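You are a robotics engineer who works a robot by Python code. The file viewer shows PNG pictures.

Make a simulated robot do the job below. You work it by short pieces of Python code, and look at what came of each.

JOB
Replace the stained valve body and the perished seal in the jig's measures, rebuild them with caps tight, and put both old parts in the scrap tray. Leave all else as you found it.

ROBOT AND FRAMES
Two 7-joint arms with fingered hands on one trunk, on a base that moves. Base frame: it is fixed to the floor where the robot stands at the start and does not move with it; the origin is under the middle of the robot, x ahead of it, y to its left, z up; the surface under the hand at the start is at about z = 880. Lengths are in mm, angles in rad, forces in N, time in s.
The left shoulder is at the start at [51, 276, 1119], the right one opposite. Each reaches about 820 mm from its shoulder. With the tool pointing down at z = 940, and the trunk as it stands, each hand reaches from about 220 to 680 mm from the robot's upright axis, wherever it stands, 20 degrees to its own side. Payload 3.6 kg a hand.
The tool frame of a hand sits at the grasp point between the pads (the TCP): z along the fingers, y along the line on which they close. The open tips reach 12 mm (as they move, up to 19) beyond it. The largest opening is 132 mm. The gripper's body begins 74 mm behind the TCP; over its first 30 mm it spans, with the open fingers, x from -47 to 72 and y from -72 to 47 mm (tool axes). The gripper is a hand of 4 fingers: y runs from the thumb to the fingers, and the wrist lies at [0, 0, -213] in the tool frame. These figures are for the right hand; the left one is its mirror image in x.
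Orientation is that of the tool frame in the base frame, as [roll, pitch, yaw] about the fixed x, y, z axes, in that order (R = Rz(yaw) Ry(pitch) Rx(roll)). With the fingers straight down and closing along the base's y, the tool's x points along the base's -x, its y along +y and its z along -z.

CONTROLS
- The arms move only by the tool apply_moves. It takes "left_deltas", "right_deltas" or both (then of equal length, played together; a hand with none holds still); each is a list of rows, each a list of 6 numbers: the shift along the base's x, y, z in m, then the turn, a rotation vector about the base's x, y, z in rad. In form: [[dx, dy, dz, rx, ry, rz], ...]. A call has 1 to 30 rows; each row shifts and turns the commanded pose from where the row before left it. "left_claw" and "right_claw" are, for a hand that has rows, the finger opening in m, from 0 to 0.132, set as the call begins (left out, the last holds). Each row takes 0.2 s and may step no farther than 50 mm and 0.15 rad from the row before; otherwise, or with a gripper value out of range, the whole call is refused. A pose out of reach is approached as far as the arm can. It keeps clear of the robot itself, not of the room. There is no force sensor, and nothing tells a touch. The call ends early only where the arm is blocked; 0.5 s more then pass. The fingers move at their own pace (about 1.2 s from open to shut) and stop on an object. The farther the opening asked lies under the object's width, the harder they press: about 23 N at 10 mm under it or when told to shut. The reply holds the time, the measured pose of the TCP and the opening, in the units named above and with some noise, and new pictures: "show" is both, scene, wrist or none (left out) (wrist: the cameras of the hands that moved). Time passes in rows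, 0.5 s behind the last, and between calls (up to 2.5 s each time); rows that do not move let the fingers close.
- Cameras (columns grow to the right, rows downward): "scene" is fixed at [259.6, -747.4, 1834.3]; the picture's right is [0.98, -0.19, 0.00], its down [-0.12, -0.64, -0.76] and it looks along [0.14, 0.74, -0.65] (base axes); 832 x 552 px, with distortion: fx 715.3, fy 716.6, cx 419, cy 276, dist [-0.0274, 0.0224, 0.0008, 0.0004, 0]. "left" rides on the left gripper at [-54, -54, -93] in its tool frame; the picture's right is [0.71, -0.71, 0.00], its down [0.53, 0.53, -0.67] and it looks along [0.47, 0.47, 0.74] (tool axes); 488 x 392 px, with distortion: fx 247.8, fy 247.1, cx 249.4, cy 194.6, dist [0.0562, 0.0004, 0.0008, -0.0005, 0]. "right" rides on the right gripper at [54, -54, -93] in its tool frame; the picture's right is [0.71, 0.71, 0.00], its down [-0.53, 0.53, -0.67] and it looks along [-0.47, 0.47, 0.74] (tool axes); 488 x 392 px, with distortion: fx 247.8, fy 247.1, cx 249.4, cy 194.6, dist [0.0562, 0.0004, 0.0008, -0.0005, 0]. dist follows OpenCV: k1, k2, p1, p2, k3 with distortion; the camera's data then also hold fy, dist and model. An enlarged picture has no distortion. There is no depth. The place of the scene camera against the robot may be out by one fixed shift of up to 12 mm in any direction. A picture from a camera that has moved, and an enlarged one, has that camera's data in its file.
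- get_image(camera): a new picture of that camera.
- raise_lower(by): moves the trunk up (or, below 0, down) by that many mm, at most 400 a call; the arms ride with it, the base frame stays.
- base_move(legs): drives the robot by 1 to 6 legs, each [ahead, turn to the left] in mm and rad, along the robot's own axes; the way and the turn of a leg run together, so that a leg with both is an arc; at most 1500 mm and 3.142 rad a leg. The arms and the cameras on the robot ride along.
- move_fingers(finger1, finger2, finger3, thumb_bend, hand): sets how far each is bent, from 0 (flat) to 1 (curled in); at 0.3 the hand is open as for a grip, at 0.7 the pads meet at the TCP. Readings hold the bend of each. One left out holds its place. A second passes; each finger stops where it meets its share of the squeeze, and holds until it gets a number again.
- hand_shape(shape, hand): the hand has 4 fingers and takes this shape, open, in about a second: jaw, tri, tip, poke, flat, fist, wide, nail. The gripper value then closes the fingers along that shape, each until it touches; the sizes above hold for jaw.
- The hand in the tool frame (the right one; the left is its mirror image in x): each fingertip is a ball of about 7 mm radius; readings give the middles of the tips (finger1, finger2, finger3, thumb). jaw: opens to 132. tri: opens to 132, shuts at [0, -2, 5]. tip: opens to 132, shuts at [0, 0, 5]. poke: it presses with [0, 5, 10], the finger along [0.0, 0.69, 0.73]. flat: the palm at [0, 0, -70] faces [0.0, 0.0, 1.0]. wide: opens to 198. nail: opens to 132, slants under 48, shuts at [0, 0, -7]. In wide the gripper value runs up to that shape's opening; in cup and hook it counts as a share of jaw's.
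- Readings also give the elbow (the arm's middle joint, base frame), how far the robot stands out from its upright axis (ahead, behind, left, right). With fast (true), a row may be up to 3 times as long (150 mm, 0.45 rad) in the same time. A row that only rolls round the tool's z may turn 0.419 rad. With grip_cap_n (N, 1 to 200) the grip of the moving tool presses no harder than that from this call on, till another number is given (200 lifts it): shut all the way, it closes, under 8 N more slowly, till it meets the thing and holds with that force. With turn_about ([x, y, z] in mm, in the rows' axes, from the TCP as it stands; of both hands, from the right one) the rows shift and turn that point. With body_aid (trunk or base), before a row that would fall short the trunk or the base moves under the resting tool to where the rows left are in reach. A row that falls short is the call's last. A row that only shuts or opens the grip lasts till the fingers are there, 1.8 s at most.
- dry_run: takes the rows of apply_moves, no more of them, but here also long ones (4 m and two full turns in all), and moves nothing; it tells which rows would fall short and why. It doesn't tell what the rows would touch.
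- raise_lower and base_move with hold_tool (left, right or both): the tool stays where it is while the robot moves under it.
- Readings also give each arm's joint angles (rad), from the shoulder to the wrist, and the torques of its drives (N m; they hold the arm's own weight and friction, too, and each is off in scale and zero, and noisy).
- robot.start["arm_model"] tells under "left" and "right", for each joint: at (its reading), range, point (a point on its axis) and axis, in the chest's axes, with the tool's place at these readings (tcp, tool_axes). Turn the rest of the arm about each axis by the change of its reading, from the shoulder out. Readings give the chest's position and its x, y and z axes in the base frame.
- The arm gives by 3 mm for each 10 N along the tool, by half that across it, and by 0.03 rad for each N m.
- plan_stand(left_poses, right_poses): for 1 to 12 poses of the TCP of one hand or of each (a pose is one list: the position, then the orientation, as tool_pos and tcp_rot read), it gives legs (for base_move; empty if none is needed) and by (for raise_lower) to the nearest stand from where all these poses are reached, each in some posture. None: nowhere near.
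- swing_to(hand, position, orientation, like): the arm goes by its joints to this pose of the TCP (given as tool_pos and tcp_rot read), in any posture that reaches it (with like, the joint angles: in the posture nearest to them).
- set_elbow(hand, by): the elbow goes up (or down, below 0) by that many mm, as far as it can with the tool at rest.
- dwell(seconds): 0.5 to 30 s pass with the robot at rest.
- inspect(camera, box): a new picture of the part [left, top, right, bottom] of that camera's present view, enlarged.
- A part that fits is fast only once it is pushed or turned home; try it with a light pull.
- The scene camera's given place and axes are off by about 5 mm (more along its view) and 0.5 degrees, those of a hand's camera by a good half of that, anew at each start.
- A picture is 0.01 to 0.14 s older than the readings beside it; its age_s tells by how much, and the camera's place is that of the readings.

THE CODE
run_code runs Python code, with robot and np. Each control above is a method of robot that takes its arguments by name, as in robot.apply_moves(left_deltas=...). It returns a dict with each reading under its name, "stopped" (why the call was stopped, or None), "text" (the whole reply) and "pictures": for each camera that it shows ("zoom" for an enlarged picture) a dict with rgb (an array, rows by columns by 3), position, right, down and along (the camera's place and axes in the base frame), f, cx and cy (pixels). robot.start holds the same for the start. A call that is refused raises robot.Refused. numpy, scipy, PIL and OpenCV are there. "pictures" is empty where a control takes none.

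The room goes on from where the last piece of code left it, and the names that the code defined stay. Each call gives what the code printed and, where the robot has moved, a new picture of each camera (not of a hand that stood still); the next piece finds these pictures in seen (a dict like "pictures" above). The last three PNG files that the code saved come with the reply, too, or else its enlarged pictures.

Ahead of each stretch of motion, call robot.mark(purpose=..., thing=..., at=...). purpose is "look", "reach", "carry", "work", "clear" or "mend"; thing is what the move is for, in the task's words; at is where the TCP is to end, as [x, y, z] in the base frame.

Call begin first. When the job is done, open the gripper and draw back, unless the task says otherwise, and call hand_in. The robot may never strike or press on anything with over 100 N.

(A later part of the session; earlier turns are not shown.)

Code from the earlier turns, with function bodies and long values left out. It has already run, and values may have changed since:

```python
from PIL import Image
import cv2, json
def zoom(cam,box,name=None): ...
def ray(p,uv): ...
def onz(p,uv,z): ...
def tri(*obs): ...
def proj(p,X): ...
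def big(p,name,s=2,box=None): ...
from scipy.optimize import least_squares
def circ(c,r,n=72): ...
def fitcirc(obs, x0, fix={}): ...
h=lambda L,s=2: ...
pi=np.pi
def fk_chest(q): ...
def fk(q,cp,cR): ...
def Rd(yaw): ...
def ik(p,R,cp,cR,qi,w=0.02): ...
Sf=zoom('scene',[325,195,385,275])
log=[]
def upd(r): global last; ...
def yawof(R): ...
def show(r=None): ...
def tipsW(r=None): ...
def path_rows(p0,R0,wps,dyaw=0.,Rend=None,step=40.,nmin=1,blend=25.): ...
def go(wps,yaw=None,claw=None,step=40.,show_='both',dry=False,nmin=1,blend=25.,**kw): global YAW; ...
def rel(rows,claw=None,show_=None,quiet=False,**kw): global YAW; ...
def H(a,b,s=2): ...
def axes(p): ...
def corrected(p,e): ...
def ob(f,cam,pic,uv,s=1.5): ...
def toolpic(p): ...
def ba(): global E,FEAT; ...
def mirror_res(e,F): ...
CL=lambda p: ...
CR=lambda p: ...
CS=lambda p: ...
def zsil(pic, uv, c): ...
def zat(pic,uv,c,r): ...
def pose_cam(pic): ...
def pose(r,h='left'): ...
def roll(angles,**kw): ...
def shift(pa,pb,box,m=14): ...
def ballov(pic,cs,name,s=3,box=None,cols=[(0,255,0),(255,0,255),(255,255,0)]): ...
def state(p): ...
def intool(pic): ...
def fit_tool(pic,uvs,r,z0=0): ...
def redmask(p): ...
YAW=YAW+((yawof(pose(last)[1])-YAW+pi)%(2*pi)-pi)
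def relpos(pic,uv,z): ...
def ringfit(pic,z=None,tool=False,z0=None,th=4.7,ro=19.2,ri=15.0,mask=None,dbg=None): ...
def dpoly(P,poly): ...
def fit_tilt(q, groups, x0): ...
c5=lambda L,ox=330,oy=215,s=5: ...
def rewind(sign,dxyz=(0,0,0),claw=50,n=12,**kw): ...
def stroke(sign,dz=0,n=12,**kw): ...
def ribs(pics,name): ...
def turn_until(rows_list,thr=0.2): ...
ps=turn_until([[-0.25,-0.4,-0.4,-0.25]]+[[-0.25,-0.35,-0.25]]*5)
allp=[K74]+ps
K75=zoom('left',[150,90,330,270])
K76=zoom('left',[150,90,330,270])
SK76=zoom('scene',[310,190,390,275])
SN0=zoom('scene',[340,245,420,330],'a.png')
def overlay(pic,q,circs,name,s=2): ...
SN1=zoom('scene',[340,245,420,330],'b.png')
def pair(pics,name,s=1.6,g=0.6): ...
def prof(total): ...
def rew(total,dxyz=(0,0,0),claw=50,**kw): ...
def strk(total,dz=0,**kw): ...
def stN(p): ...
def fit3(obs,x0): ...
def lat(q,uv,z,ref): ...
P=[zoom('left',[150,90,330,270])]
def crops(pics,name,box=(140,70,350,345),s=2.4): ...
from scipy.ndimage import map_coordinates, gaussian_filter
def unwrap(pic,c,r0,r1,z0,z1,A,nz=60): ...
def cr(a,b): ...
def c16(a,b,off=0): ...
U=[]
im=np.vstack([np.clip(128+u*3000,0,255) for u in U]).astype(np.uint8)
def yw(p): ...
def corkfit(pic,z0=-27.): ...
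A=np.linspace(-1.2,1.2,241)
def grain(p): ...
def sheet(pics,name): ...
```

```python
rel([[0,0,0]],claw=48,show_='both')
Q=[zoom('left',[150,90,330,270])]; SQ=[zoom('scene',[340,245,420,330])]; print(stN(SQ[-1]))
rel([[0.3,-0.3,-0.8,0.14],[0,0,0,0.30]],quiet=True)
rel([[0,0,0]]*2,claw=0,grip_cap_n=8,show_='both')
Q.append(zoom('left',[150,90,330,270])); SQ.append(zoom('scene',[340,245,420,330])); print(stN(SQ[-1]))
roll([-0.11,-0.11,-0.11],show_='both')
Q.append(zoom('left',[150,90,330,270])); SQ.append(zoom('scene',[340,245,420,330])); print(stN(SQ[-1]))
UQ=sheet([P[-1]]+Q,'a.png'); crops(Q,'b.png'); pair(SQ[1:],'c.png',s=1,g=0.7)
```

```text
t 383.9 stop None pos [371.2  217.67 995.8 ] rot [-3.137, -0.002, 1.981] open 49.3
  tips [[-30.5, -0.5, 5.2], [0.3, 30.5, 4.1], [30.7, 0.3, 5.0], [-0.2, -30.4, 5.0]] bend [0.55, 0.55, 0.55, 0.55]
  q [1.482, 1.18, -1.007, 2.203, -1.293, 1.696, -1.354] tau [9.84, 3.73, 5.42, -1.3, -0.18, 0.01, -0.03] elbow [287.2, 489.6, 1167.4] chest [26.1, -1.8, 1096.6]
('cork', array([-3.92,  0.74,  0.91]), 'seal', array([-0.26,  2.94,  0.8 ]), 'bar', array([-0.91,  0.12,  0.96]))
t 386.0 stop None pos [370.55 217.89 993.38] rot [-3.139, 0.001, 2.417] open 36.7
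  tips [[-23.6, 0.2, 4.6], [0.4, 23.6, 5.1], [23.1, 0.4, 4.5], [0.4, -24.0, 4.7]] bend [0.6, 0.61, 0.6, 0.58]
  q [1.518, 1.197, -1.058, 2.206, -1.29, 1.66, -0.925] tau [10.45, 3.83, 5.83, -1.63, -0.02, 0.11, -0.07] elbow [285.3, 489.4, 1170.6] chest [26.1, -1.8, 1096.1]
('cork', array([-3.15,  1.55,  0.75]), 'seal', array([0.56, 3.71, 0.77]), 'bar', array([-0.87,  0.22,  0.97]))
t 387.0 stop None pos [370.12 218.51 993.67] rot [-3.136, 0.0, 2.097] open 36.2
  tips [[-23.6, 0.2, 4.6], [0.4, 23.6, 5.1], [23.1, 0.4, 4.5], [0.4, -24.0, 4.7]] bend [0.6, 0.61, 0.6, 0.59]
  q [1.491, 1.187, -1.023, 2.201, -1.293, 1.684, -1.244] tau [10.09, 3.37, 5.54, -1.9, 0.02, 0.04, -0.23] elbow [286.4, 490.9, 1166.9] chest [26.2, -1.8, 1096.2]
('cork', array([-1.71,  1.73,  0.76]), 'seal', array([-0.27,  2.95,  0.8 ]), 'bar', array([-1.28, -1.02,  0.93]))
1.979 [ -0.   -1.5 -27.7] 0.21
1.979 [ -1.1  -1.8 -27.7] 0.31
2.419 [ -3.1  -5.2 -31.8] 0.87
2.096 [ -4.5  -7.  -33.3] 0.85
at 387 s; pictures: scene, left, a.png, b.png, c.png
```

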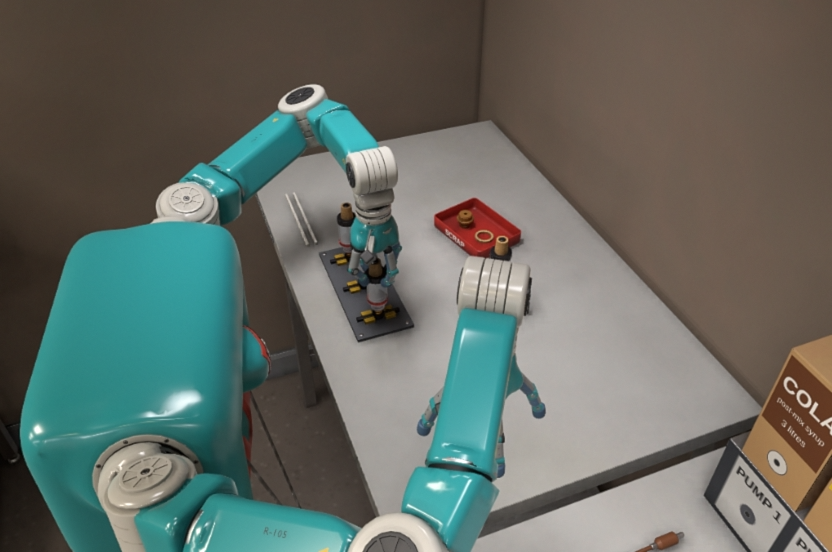

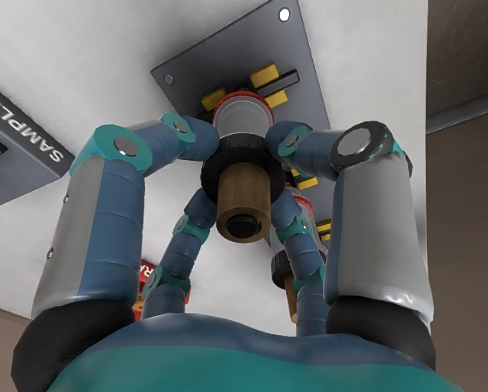

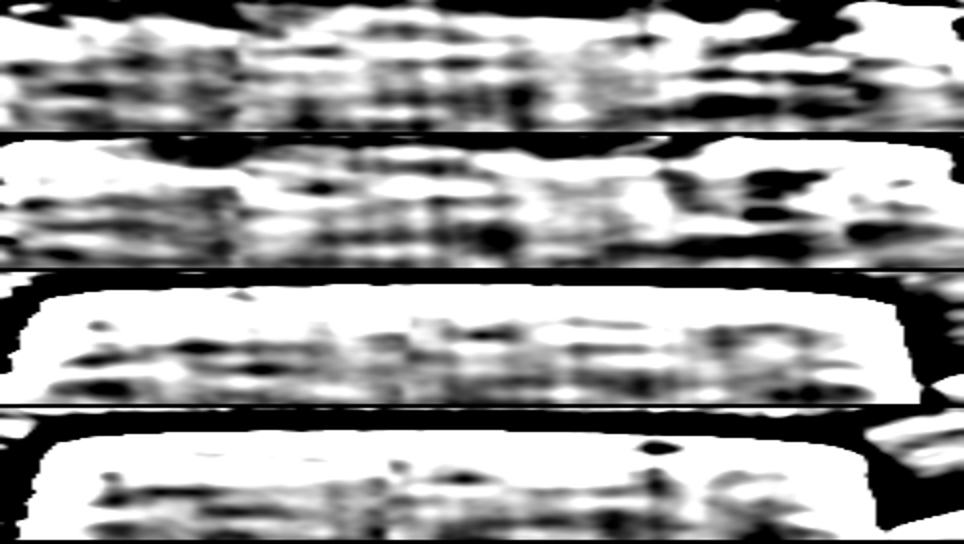

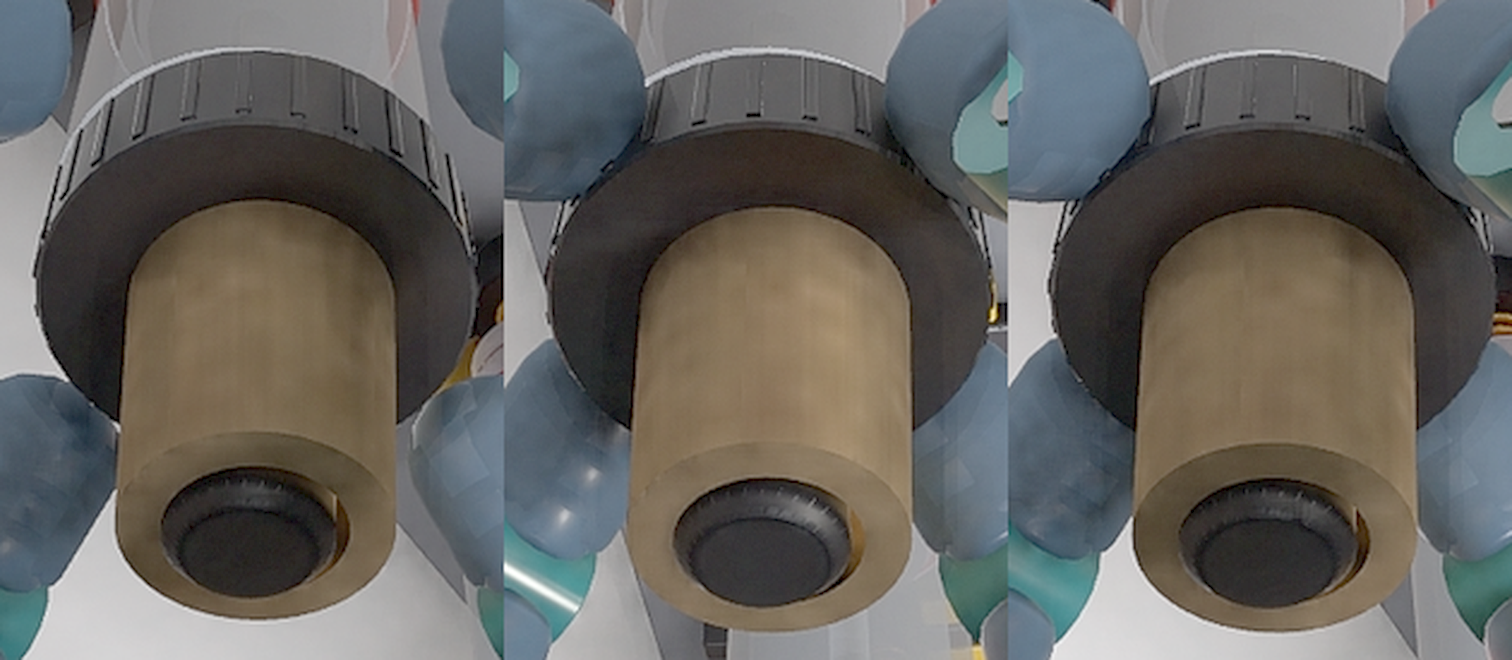

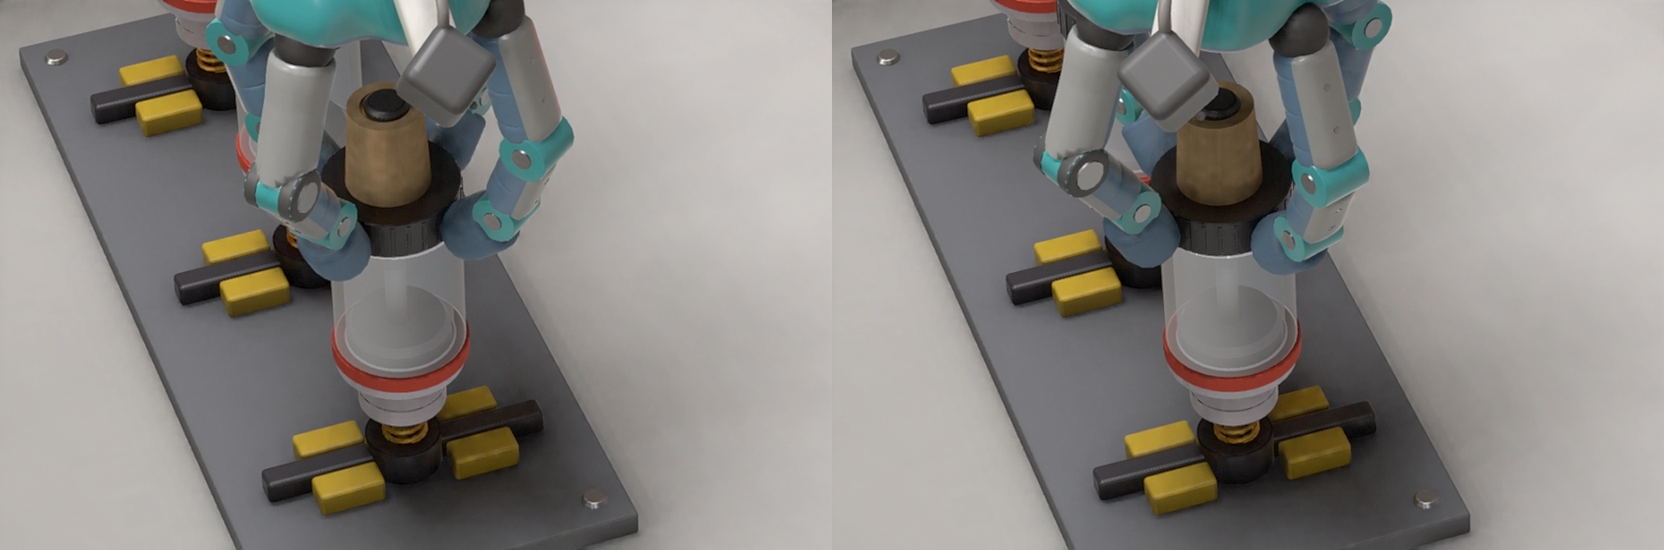

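```python
W=Image.new('RGB',(3*520,1000))
for i,s in enumerate([SN1,SQ[0],SQ[2]]):
    W.paste(Image.fromarray(s['rgb']).crop((295,150,490,525)).resize((520,1000),Image.LANCZOS).point(lambda v:255*(v/255)**0.6),(i*520,0))
W.save('a.png')
tops=[[(255,432),(170,452),(116,520),(138,577),(255,619),(372,580),(397,525),(347,455)],
      [(266,442),(180,462),(125,530),(147,588),(266,631),(382,592),(408,535),(357,465)],
      [(267,442),(181,462),(125,530),(148,588),(267,632),(384,592),(410,535),(358,465)]]
U=[]
for p,t in zip(Q,tops):
    c,e=fitcirc([(intool(p),[cr(*x) for x in t])],[0,0,-27,10.15],{3:10.15}); print(c,e)
    u=np.log(unwrap(p,c[:2],11.9,10.2,c[2]+22.5,c[2]+1.5,A,nz=84)+1); U.append(gaussian_filter(u,1.5,mode='nearest')-gaussian_filter(u,9,mode='nearest'))
im=np.vstack([np.clip(128+u*2600,0,255) for u in U]).astype(np.uint8)
Image.fromarray(im).resize((len(A)*4,im.shape[0]*3)).save('b.png')
W=Image.new('RGB',(1500,900))
for i,s in enumerate(SQ[1:]):
    W.paste(Image.fromarray(s['rgb']).crop((325,75,465,265)).resize((663,900),Image.LANCZOS).point(lambda v:255*(v/255)**0.55),(i*750,0))
W.save('c.png')
```

```text
[ -0.11  -0.7  -26.79  10.15] 0.08
[  0.24  -1.41 -28.06  10.15] 0.05
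[  0.11  -1.67 -28.34  10.15] 0.04
at 387 s; pictures: a.png, b.png, c.png
```

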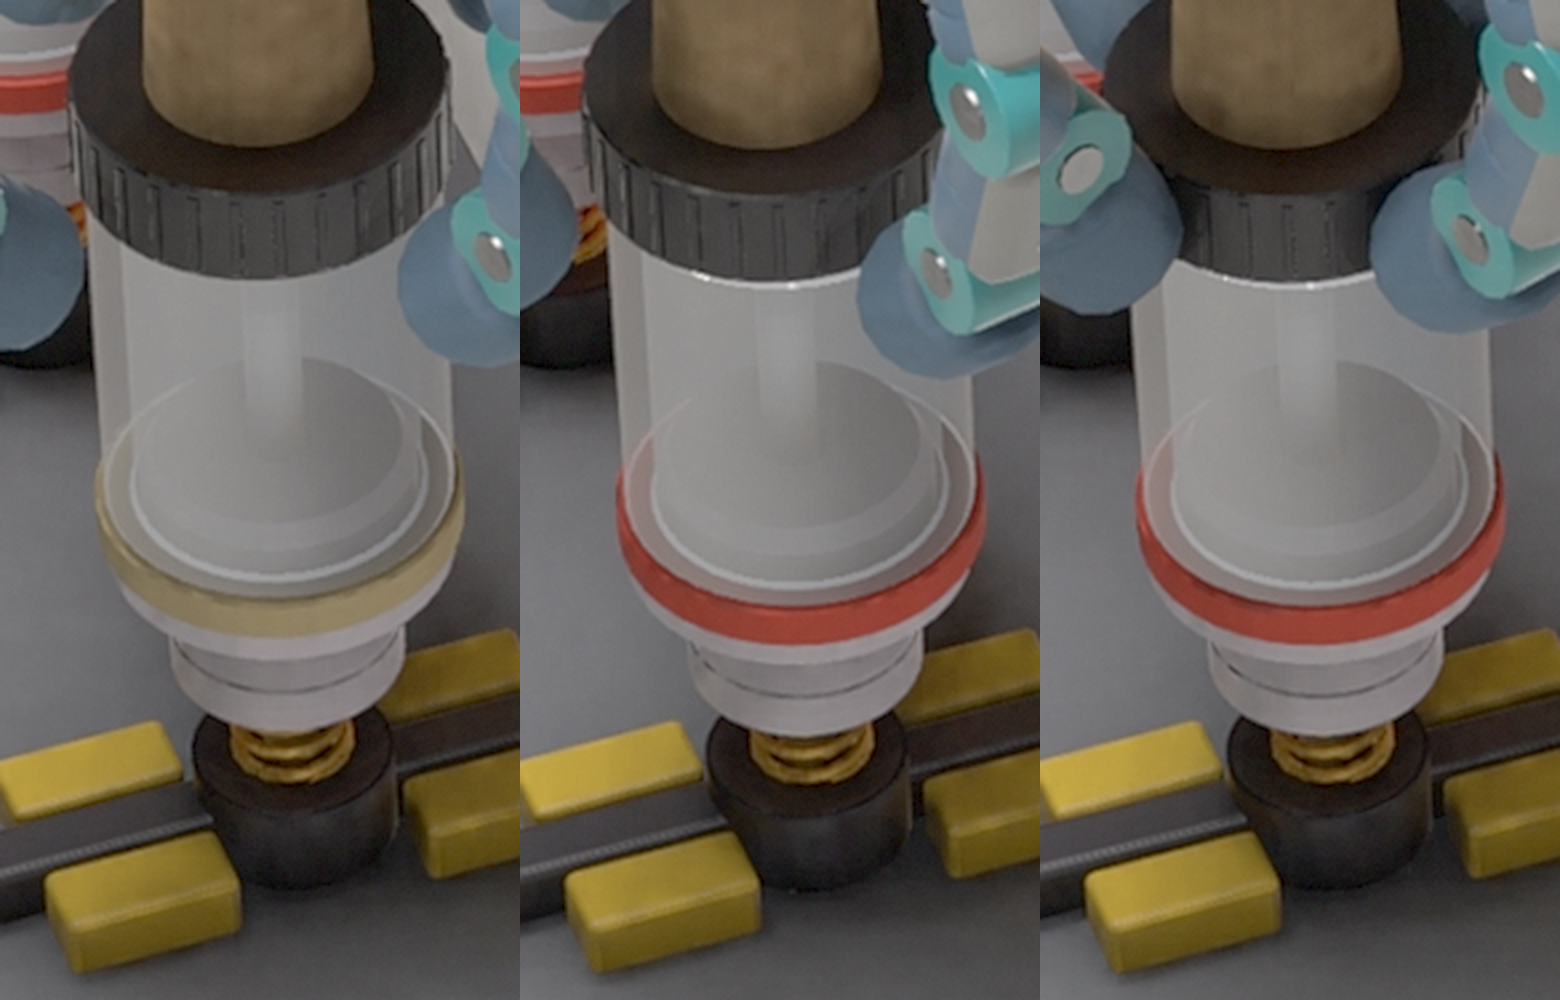

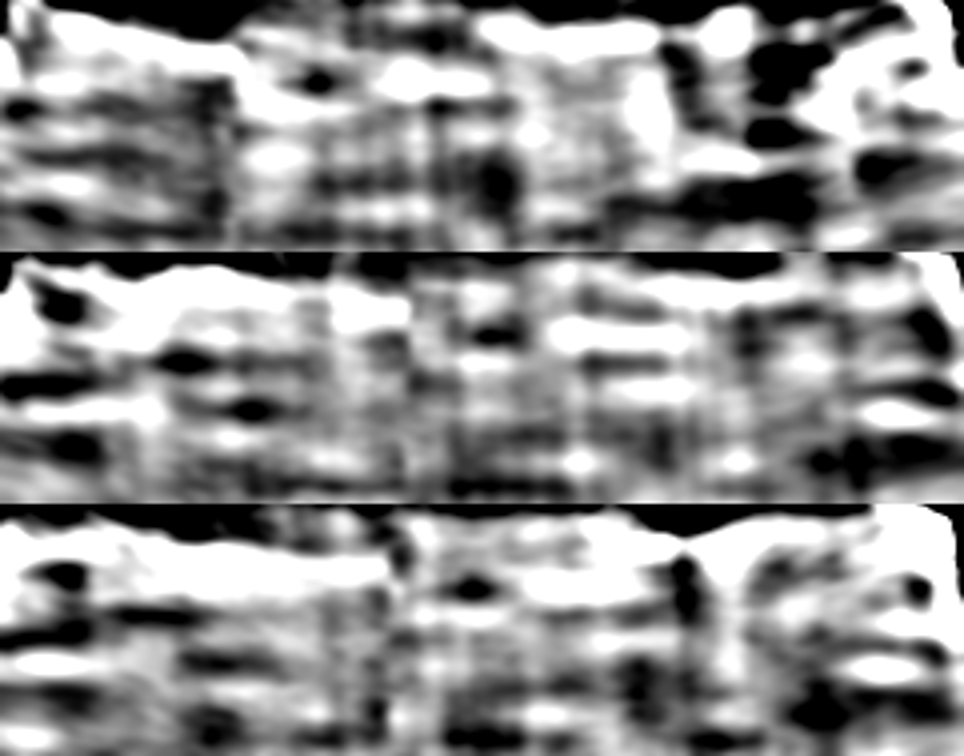

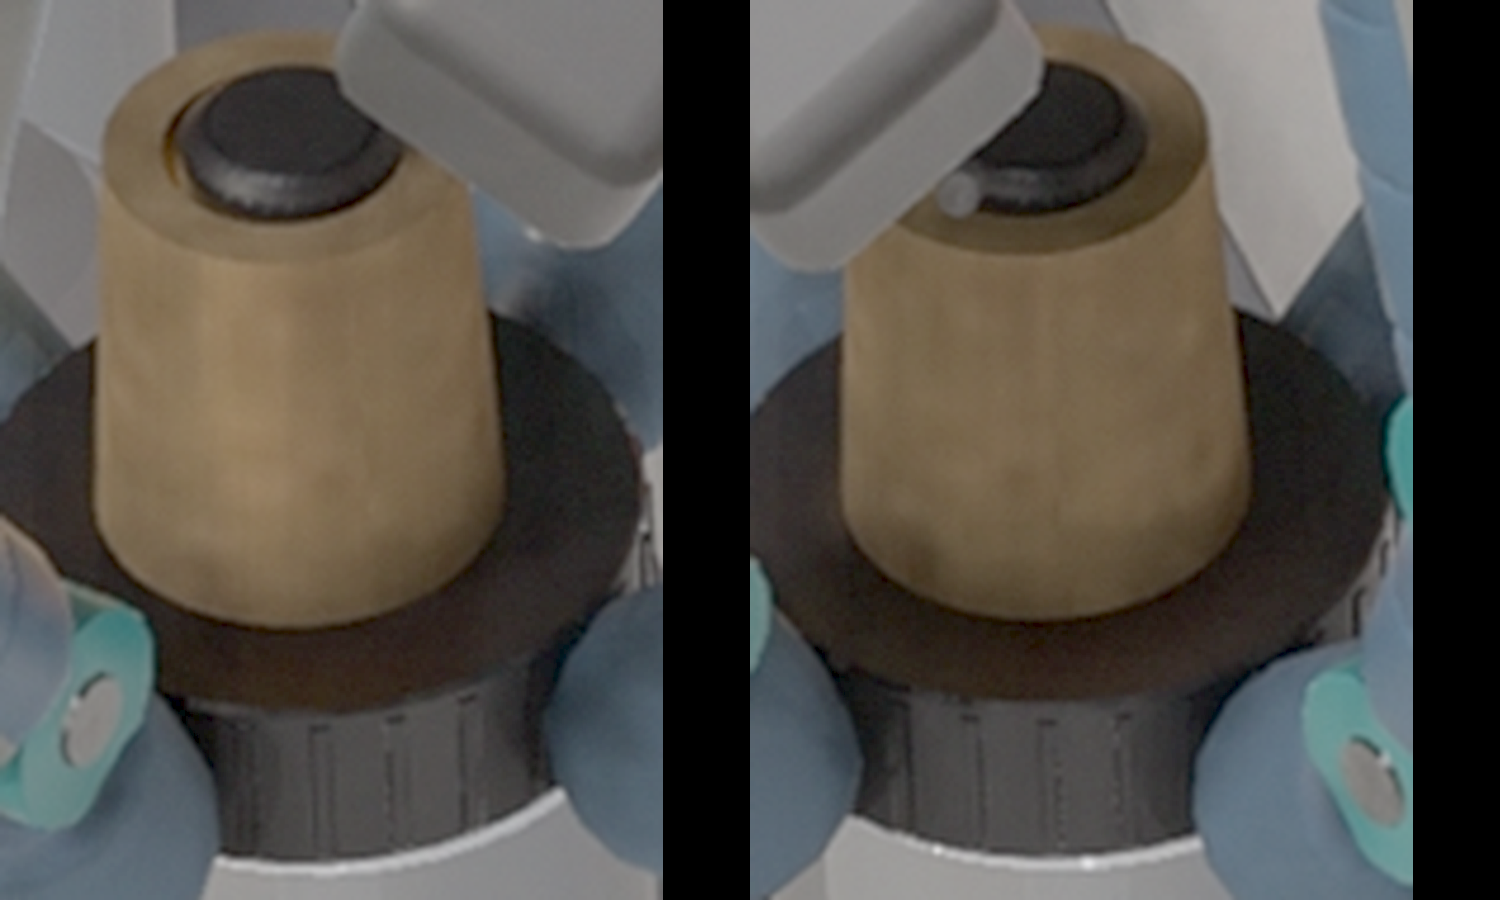

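```python
def ribphase(p):
    r_=unwrap(p,(0,0),19.5,19.5,1.0,7.5,np.linspace(-0.5,0.5,201),20).mean(0)
    x=np.linspace(-0.5,0.5,201)[30:170]; e=np.abs(np.gradient((r_-gaussian_filter(r_,10))[30:170])); e=e-e.mean()
    return round(float(np.angle(np.sum(e*np.exp(2j*pi*x/0.2244)))/2/pi*0.2244),3)
def gr(p,c):
    u=np.log(unwrap(p,c[:2],11.9,10.2,c[2]+22.5,c[2]+1.5,A,nz=84)+1); return gaussian_filter(u,1.5,mode='nearest')-gaussian_filter(u,9,mode='nearest')
def gsheet(pics,c,name):
    im=np.vstack([np.clip(128+gr(p,c)*2600,0,255) for p in pics]).astype(np.uint8)
    Image.fromarray(im).resize((len(A)*4,im.shape[0]*3)).save(name)
roll([-0.11,-0.11,-0.11],show_='both'); print('cmd yaw',YAW)
Q.append(zoom('left',[150,90,330,270])); SQ.append(zoom('scene',[340,245,420,330],'c.png')); print(stN(SQ[-1]))
print([ribphase(p) for p in Q[1:]])
gsheet(Q[1:],np.array([0.15,-1.55,-28.2]),'a.png'); crops(Q[1:],'b.png')
```

```text
t 388.1 stop None pos [371.18 217.97 995.32] rot [-3.14, 0.002, 1.756] open 33.5
  tips [[-20.4, 0.0, 3.8], [0.1, 20.0, 4.3], [21.0, 0.7, 3.9], [-0.1, -21.0, 3.8]] bend [0.62, 0.62, 0.62, 0.6]
  q [1.464, 1.176, -0.984, 2.203, -1.3, 1.707, -1.576] tau [9.61, 2.48, 5.06, -1.53, -0.03, 0.02, 0.01] elbow [287.5, 493.1, 1162.3] chest [26.0, -1.8, 1096.2]
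cmd yaw 1.7599999999999993
('cork', array([-15.01,  -4.05,   0.8 ]), 'seal', array([0.09, 3.09, 0.79]), 'bar', array([-1.27, -0.88,  0.93]))
[-0.028, -0.076, -0.085]
at 388 s; pictures: scene, left, c.png, a.png, b.png
```

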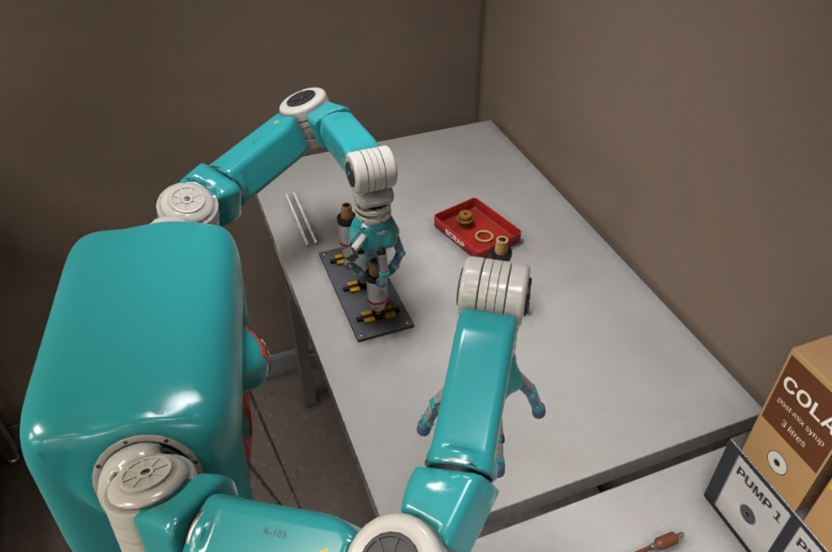

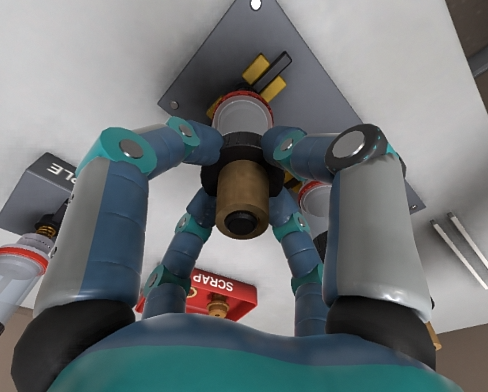

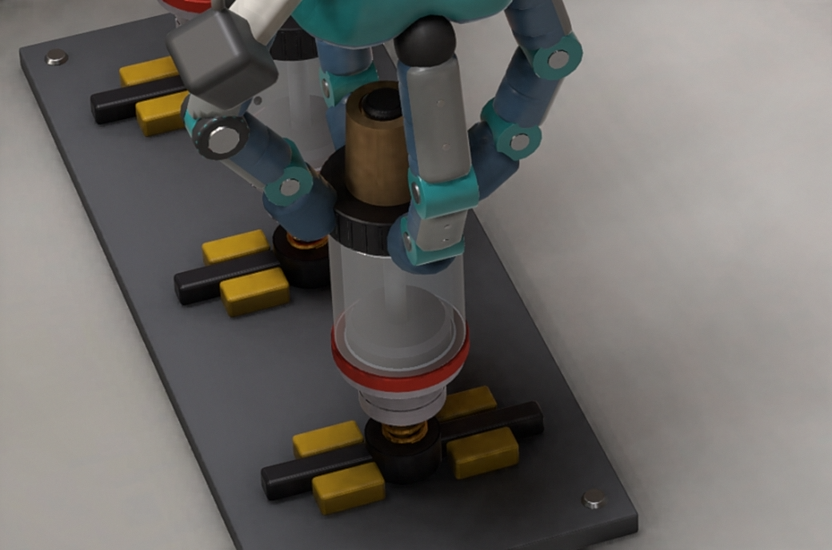

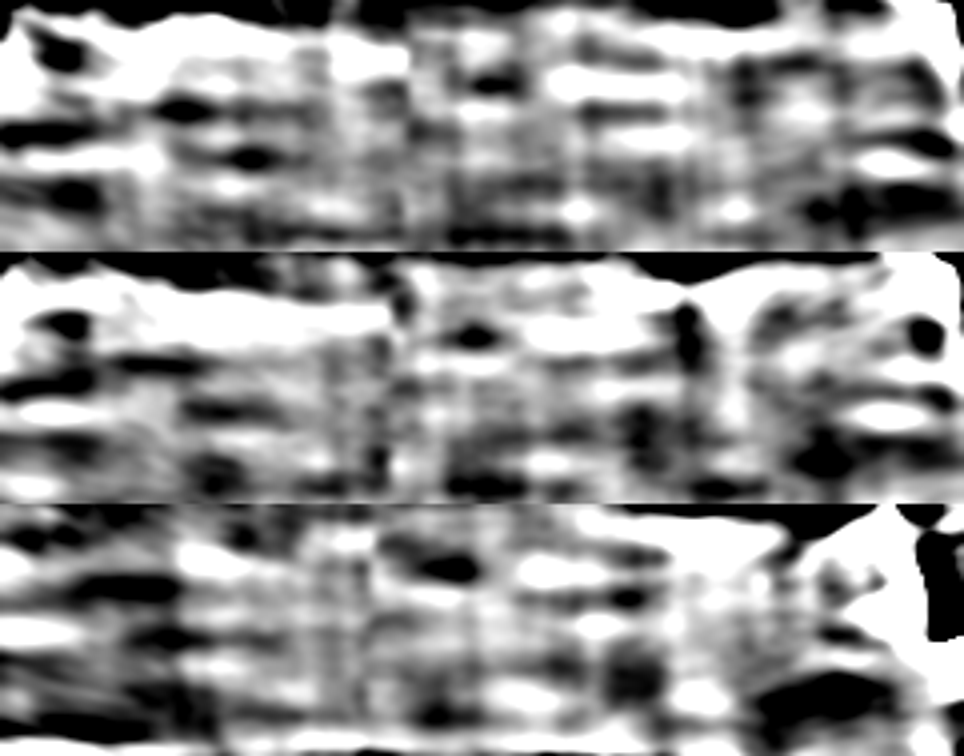

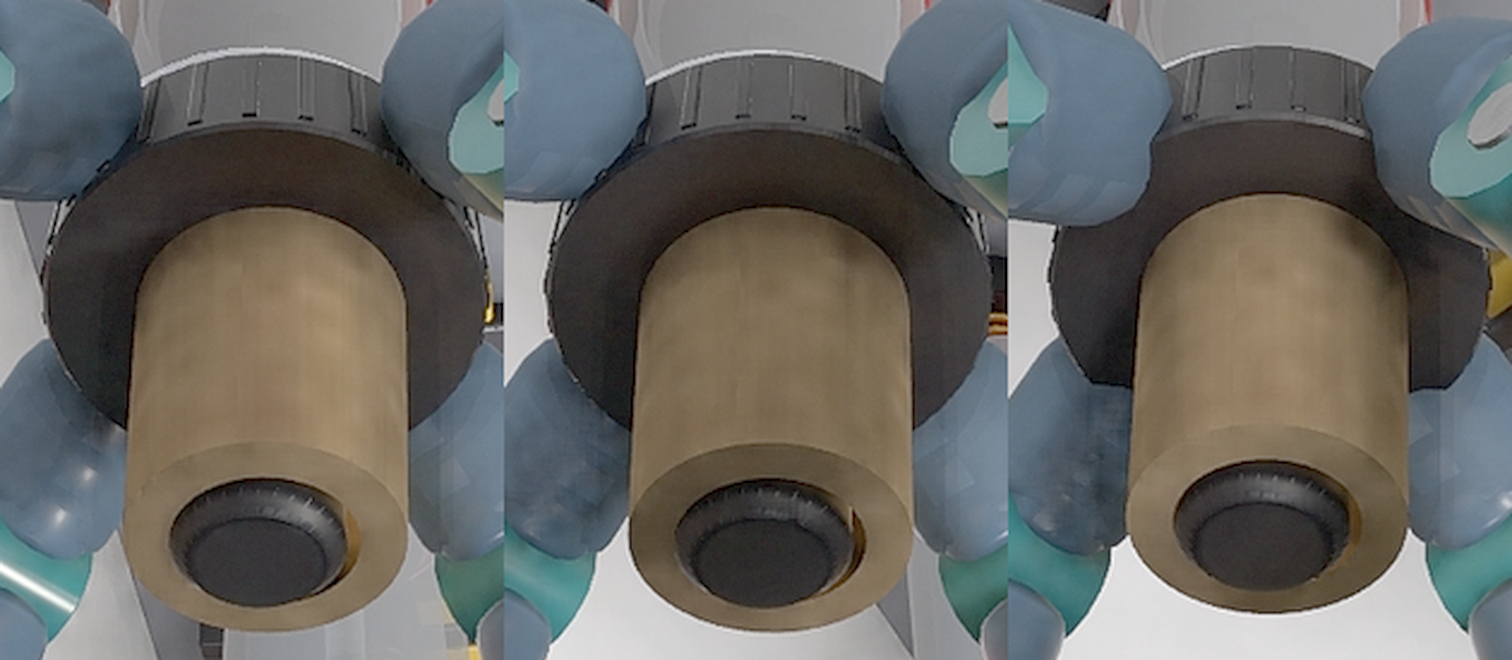

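```python
rel([[0,0,0]],claw=50,show_='both')
Q.append(zoom('left',[150,90,330,270])); SQ.append(zoom('scene',[340,245,420,330],'c.png')); print(stN(SQ[-1]))
print([ribphase(p) for p in Q[1:]])
def stN2(p,ref): return {k:np.round(shift(ref,p,b,8),2).tolist() for k,b in dict(dome=(362,84,412,120),ringb=(355,240,400,262),hub=(372,455,438,488),barL=(262,455,320,505),barR=(490,395,550,430),plate=(575,480,640,540)).items()}
for nm,s in [('SN0',SN0),('SQ0',SQ[0]),('now',SQ[-1])]: print(nm,stN2(s,SN1))
for k in ['z1','z2','z3','S0','Sf','SA','SB','SC','SD','SG','SG4','SG5','SB2','SS','ST']:
    p=globals()[k]
    if np.linalg.norm(np.array(p['position'])-[259.6,-747.4,1834.3])<20: print(k,round(p['f']),np.round(proj(CS(p),[[338,394.6,995],[338,394.6,890]])).tolist())
for l in log:
    if l['time']<62: print(l['time'],l['left_tool_pos'],'yaw',l['left_tcp_rot'][2],'q7',l['left_joint angles'][6],'tau7',l['left_joint torques'][6],'open',l['left_opening'])
```

```text
t 389.3 stop None pos [370.49 217.88 994.76] rot [-3.138, 0.003, 1.759] open 50.7
  tips [[-32.1, -0.1, 5.5], [0.2, 31.9, 5.6], [32.1, -0.4, 5.0], [0.2, -31.3, 5.2]] bend [0.55, 0.55, 0.55, 0.55]
  q [1.464, 1.175, -0.986, 2.201, -1.3, 1.707, -1.573] tau [10.37, 2.93, 5.19, -1.95, -0.14, 0.06, -0.02] elbow [287.8, 494.1, 1161.3] chest [26.1, -1.8, 1096.2]
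('cork', array([-13.37,  -5.44,   0.81]), 'seal', array([-0.1 ,  2.68,  0.79]), 'bar', array([-1.3 , -0.89,  0.93]))
[-0.028, -0.076, -0.085, -0.086]
SN0 {'dome': [-0.14, -0.34, 0.93], 'ringb': [0.03, 0.02, 1.0], 'hub': [-0.08, -0.3, 0.99], 'barL': [-0.12, -0.03, 0.99], 'barR': [0.04, 0.03, 0.98], 'plate': [0.05, -0.08, 0.99]}
SQ0 {'dome': [-3.05, 0.57, 0.91], 'ringb': [-4.22, 0.12, 0.94], 'hub': [-0.18, 0.01, 0.99], 'barL': [-0.91, 0.12, 0.96], 'barR': [-0.67, 0.41, 0.92], 'plate': [0.03, -0.06, 0.99]}
now {'dome': [-8.0, -8.0, 0.57], 'ringb': [-3.38, 0.12, 0.95], 'hub': [-0.1, -0.14, 0.99], 'barL': [-1.3, -0.89, 0.93], 'barR': [-0.64, 0.69, 0.91], 'plate': [0.02, -0.12, 0.98]}
z2 1854 [[279.0, 319.0], [288.0, 426.0]]
S0 2462 [[337.0, 92.0], [349.0, 234.0]]
Sf 4925 [[362.0, 149.0], [385.0, 434.0]]
SA 3024 [[425.0, 367.0], [440.0, 542.0]]
SB 4371 [[460.0, 225.0], [481.0, 478.0]]
SC 4375 [[-367.0, 225.0], [-346.0, 478.0]]
SD 4636 [[203.0, -280.0], [225.0, -12.0]]
SG 4631 [[398.0, 173.0], [419.0, 441.0]]
SG4 4631 [[398.0, 173.0], [419.0, 441.0]]
SG5 4631 [[398.0, 173.0], [419.0, 441.0]]
SB2 4371 [[460.0, 225.0], [481.0, 478.0]]
SS 3751 [[-386.0, -43.0], [-368.0, 174.0]]
ST 5247 [[-1258.0, 197.0], [-1233.0, 500.0]]
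3.7 [335.4, 406.4, 1053.1] yaw 1.542 q7 -2.461 tau7 -0.08 open 69.7
5.0 [337.0, 394.4, 997.5] yaw 1.541 q7 -2.409 tau7 -0.06 open 59.2
6.0 [336.4, 394.4, 999.3] yaw 1.541 q7 -2.407 tau7 0.03 open 33.8
8.1 [336.8, 394.0, 999.1] yaw -2.418 q7 -0.089 tau7 0.04 open 33.5
10.7 [336.2, 394.6, 1004.4] yaw 0.434 q7 2.768 tau7 -0.05 open 33.5
11.3 [337.8, 393.7, 999.6] yaw 0.434 q7 2.766 tau7 0.0 open 33.5
12.5 [337.7, 393.7, 1000.1] yaw 0.434 q7 2.766 tau7 0.0 open 53.9
15.8 [337.8, 393.8, 999.5] yaw 1.472 q7 -2.477 tau7 -0.03 open 53.8
17.1 [336.3, 394.2, 1000.5] yaw 1.472 q7 -2.475 tau7 -0.01 open 35.8
21.0 [336.8, 392.9, 1003.4] yaw 0.446 q7 2.777 tau7 0.11 open 36.2
21.6 [336.6, 394.2, 1002.0] yaw 0.445 q7 2.775 tau7 0.01 open 36.2
22.9 [336.4, 394.2, 1002.4] yaw 0.446 q7 2.775 tau7 0.0 open 51.7
26.1 [337.6, 393.0, 1002.3] yaw 1.478 q7 -2.47 tau7 -0.02 open 50.6
27.4 [337.6, 392.9, 1001.9] yaw 1.482 q7 -2.466 tau7 0.04 open 32.8
29.3 [337.7, 393.4, 1004.4] yaw -2.597 q7 -0.271 tau7 0.07 open 32.8
31.5 [337.9, 394.0, 1008.3] yaw 0.462 q7 2.793 tau7 0.03 open 30.2
32.8 [337.1, 393.0, 1005.9] yaw 0.456 q7 2.787 tau7 -0.01 open 55.7
35.3 [336.4, 395.1, 999.0] yaw -2.309 q7 0.024 tau7 0.05 open 52.4
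36.4 [338.8, 394.5, 997.6] yaw -2.303 q7 0.031 tau7 -0.04 open 33.6
37.6 [338.5, 394.7, 1000.7] yaw -1.741 q7 0.593 tau7 0.03 open 34.0
39.5 [337.6, 395.1, 1000.2] yaw 0.458 q7 2.787 tau7 -0.03 open 33.3
40.2 [338.8, 394.2, 999.6] yaw 0.456 q7 2.789 tau7 0.08 open 33.3
41.4 [338.6, 394.4, 999.8] yaw 0.458 q7 2.787 tau7 0.01 open 49.2
45.0 [337.6, 394.7, 997.8] yaw 1.14 q7 -2.805 tau7 -0.04 open 49.2
46.5 [337.6, 394.9, 997.4] yaw 1.142 q7 -2.803 tau7 -0.03 open 33.7
48.5 [338.9, 394.5, 1000.1] yaw -2.502 q7 -0.169 tau7 0.04 open 33.7
50.6 [339.2, 394.4, 1000.1] yaw 0.47 q7 2.803 tau7 -0.01 open 33.7
51.0 [337.5, 395.7, 1000.4] yaw 0.468 q7 2.801 tau7 0.01 open 33.7
52.2 [337.4, 395.6, 1000.8] yaw 0.468 q7 2.801 tau7 -0.03 open 49.5
55.6 [337.4, 392.8, 1002.1] yaw 1.138 q7 -2.805 tau7 0.05 open 50.0
57.0 [337.4, 392.9, 1001.6] yaw 1.143 q7 -2.8 tau7 -0.01 open 34.4
59.0 [337.8, 393.1, 1002.4] yaw -2.5 q7 -0.168 tau7 0.06 open 34.4
61.2 [336.3, 393.4, 1004.6] yaw 0.47 q7 2.805 tau7 0.07 open 34.0
61.9 [339.0, 395.6, 1008.6] yaw 0.466 q7 2.791 tau7 -0.01 open 34.0
at 389 s; pictures: scene, left, c.png
```

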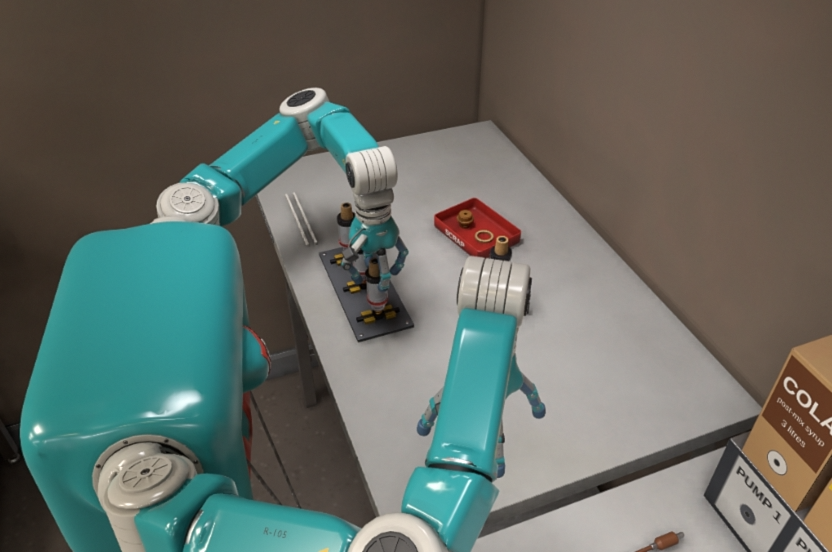

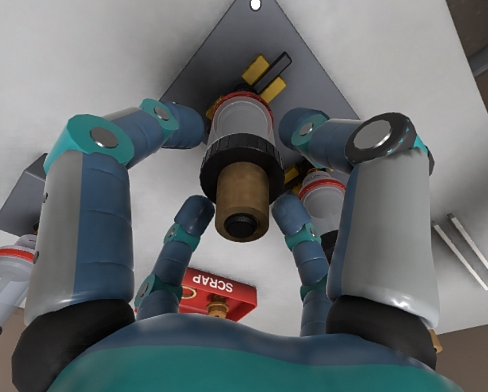

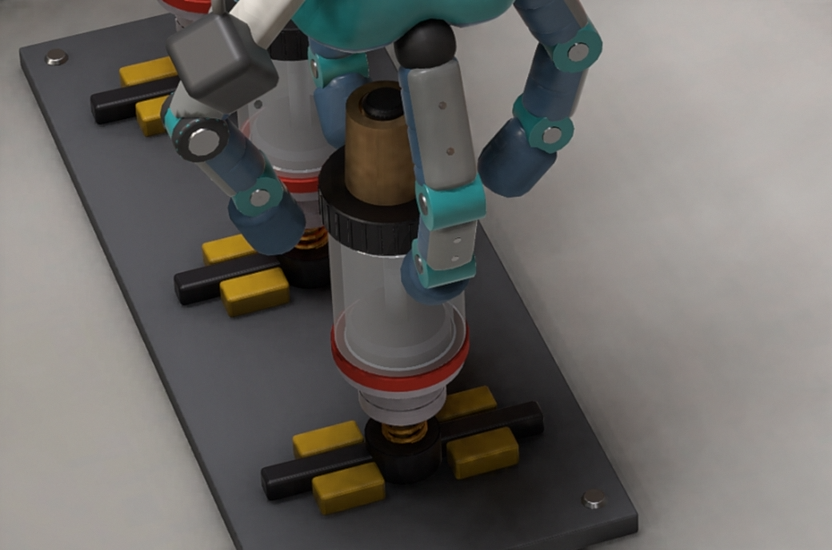

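```python
def warp(src,dst):
    K=lambda p:np.array([[p['f'],0,p['cx']],[0,p.get('fy',p['f']) or p['f'],p['cy']],[0,0,1.]])
    M=lambda p:np.array([p['right'],p['down'],p['along']],float)
    Hm=K(dst)@M(dst)@np.linalg.inv(M(src))@np.linalg.inv(K(src))
    return dict(dst,rgb=cv2.warpPerspective(src['rgb'],Hm,(dst['rgb'].shape[1],dst['rgb'].shape[0]),flags=cv2.INTER_CUBIC))
F1=zoom('scene',[310,190,390,275]); Fw=warp(F1,Sf)
W=Image.new('RGB',(3*520,1040))
for i,s in enumerate([Sf,warp(SK76,Sf),Fw]):
    W.paste(Image.fromarray(s['rgb']).crop((260,20,500,500)).resize((520,1040),Image.LANCZOS).point(lambda v:255*(v/255)**0.6),(i*520,0))
W.save('a.png')
```

```text
at 389 s; pictures: a.png
```

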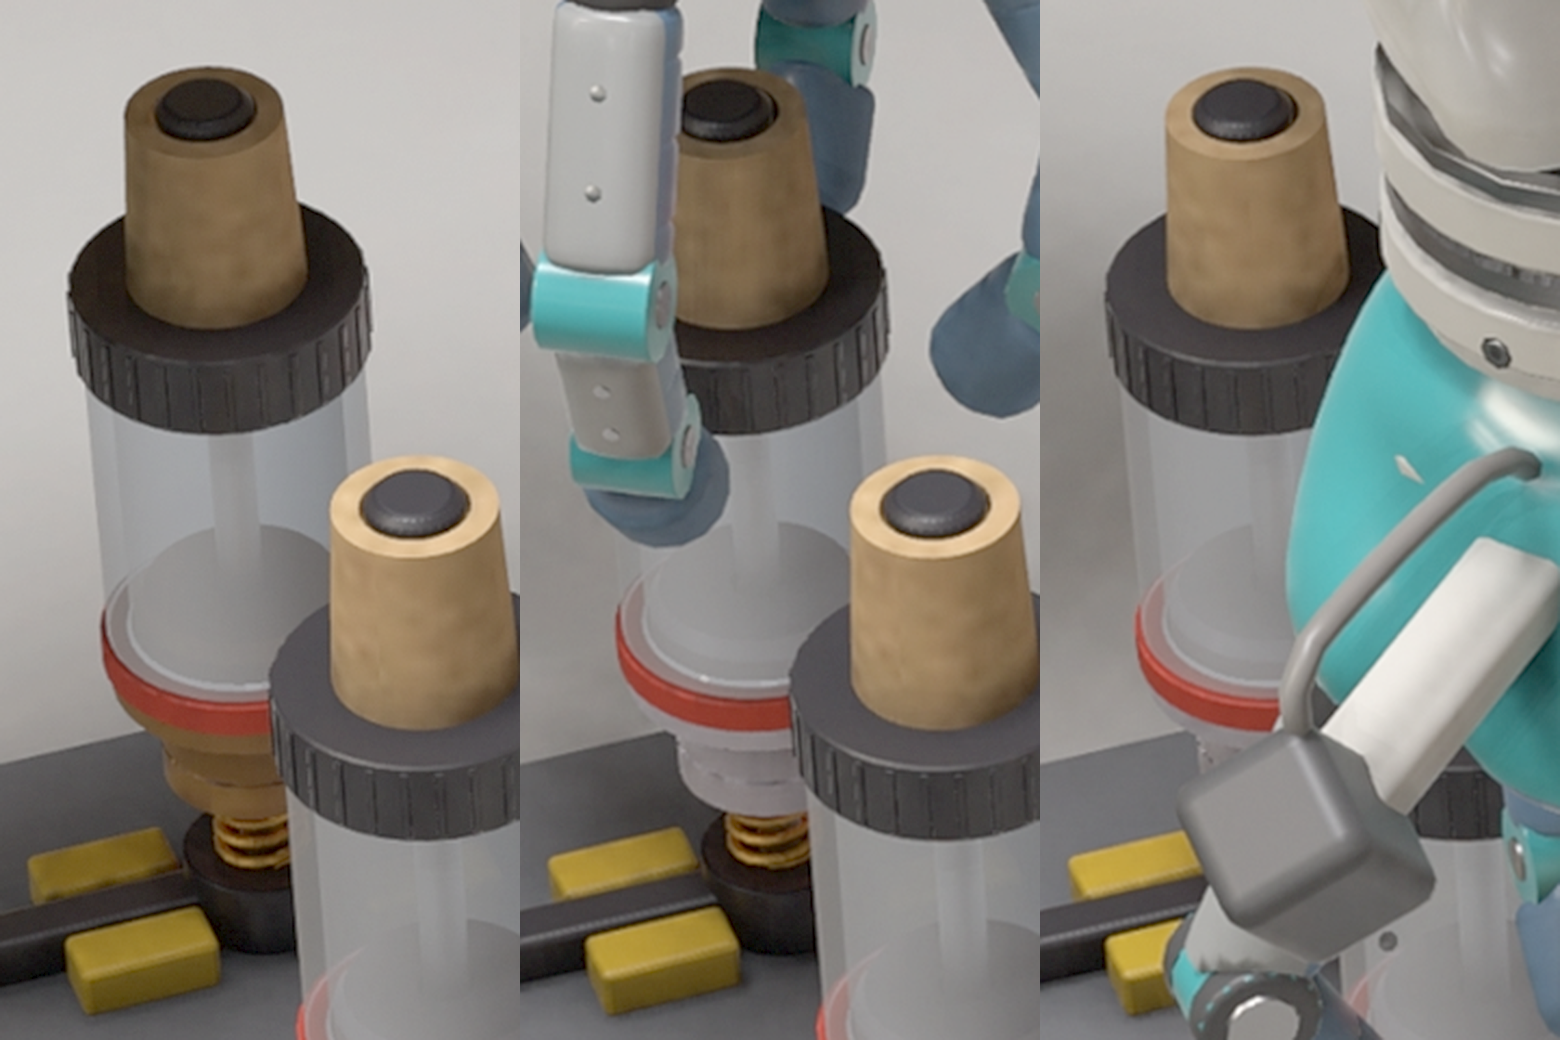

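```python
robot.mark(purpose='work',thing='check the near cap with a light turn and pull',at=[370.6,217.8,997])
rel([[0,0,-1.0,0.1],[0,0,-0.8,0.12]],quiet=True)
rel([[0,0,0]]*2,claw=0,grip_cap_n=8,show_='wrist')
Q2=[zoom('left',[150,90,330,270])]
roll([-0.06,-0.06],show_='wrist'); print('cmd',YAW)
Q2.append(zoom('left',[150,90,330,270]))
rel([[0,0,2],[0,0,2.5]],show_='both')
Q2.append(zoom('left',[150,90,330,270])); SP=zoom('scene',[340,245,420,330])
def stN2(p,ref,m=16): return {k:np.round(shift(ref,p,b,m),2).tolist() for k,b in dict(ringb=(355,240,400,262),seal=(345,365,455,400),hub=(372,455,438,488),barL=(262,455,320,505),plate=(575,480,640,530)).items()}
print(stN2(SP,SQ[-1])); print([ribphase(p) for p in Q2])
pair([SQ[-1],SP],'a.png',s=1,g=0.7); crops(Q2,'b.png')
```

```text
t 391.6 stop None pos [371.26 217.11 994.5 ] rot [-3.136, 0.006, 1.975] open 35.7
  tips [[-23.1, 0.4, 4.6], [0.0, 19.2, 4.5], [19.5, -0.1, 4.2], [0.4, -24.6, 4.0]] bend [0.6, 0.63, 0.62, 0.58]
  q [1.475, 1.182, -1.012, 2.201, -1.304, 1.686, -1.365] tau [8.89, 2.37, 4.27, -1.47, 0.23, 0.09, -0.1] elbow [287.9, 491.6, 1166.1] chest [24.0, -0.2, 1099.7]
t 392.9 stop None pos [372.29 217.98 994.51] rot [3.139, 0.0, 1.859] open 33.4
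  tips [[-23.1, 0.4, 4.6], [-0.4, 17.8, 3.6], [18.6, 0.5, 2.8], [-0.8, -22.8, 3.7]] bend [0.6, 0.64, 0.64, 0.59]
  q [1.468, 1.175, -1.004, 2.204, -1.312, 1.696, -1.473] tau [8.9, 1.71, 4.31, -0.59, 0.89, -0.53, -0.06] elbow [287.5, 490.9, 1163.5] chest [24.4, 0.1, 1099.6]
cmd 1.8599999999999994
t 394.3 stop None pos [371.23 216.99 996.87] rot [3.141, 0.004, 1.858] open 32.5
  tips [[-23.5, -0.7, 4.7], [0.8, 16.3, 4.4], [16.1, -0.7, 3.2], [0.7, -24.9, 5.0]] bend [0.6, 0.65, 0.65, 0.59]
  q [1.471, 1.176, -0.998, 2.203, -1.302, 1.698, -1.475] tau [9.58, 3.08, 5.07, -1.63, 0.11, 0.04, 0.0] elbow [286.8, 492.1, 1165.5] chest [24.1, -0.1, 1099.6]
{'ringb': [-1.23, 12.85, 0.95], 'seal': [-1.24, 1.31, 0.95], 'hub': [-0.09, -0.02, 0.99], 'barL': [0.07, 0.07, 0.99], 'plate': [-0.0, 0.01, 0.99]}
[0.095, 0.084, -0.013]
at 395 s; pictures: scene, left, a.png, b.png
```

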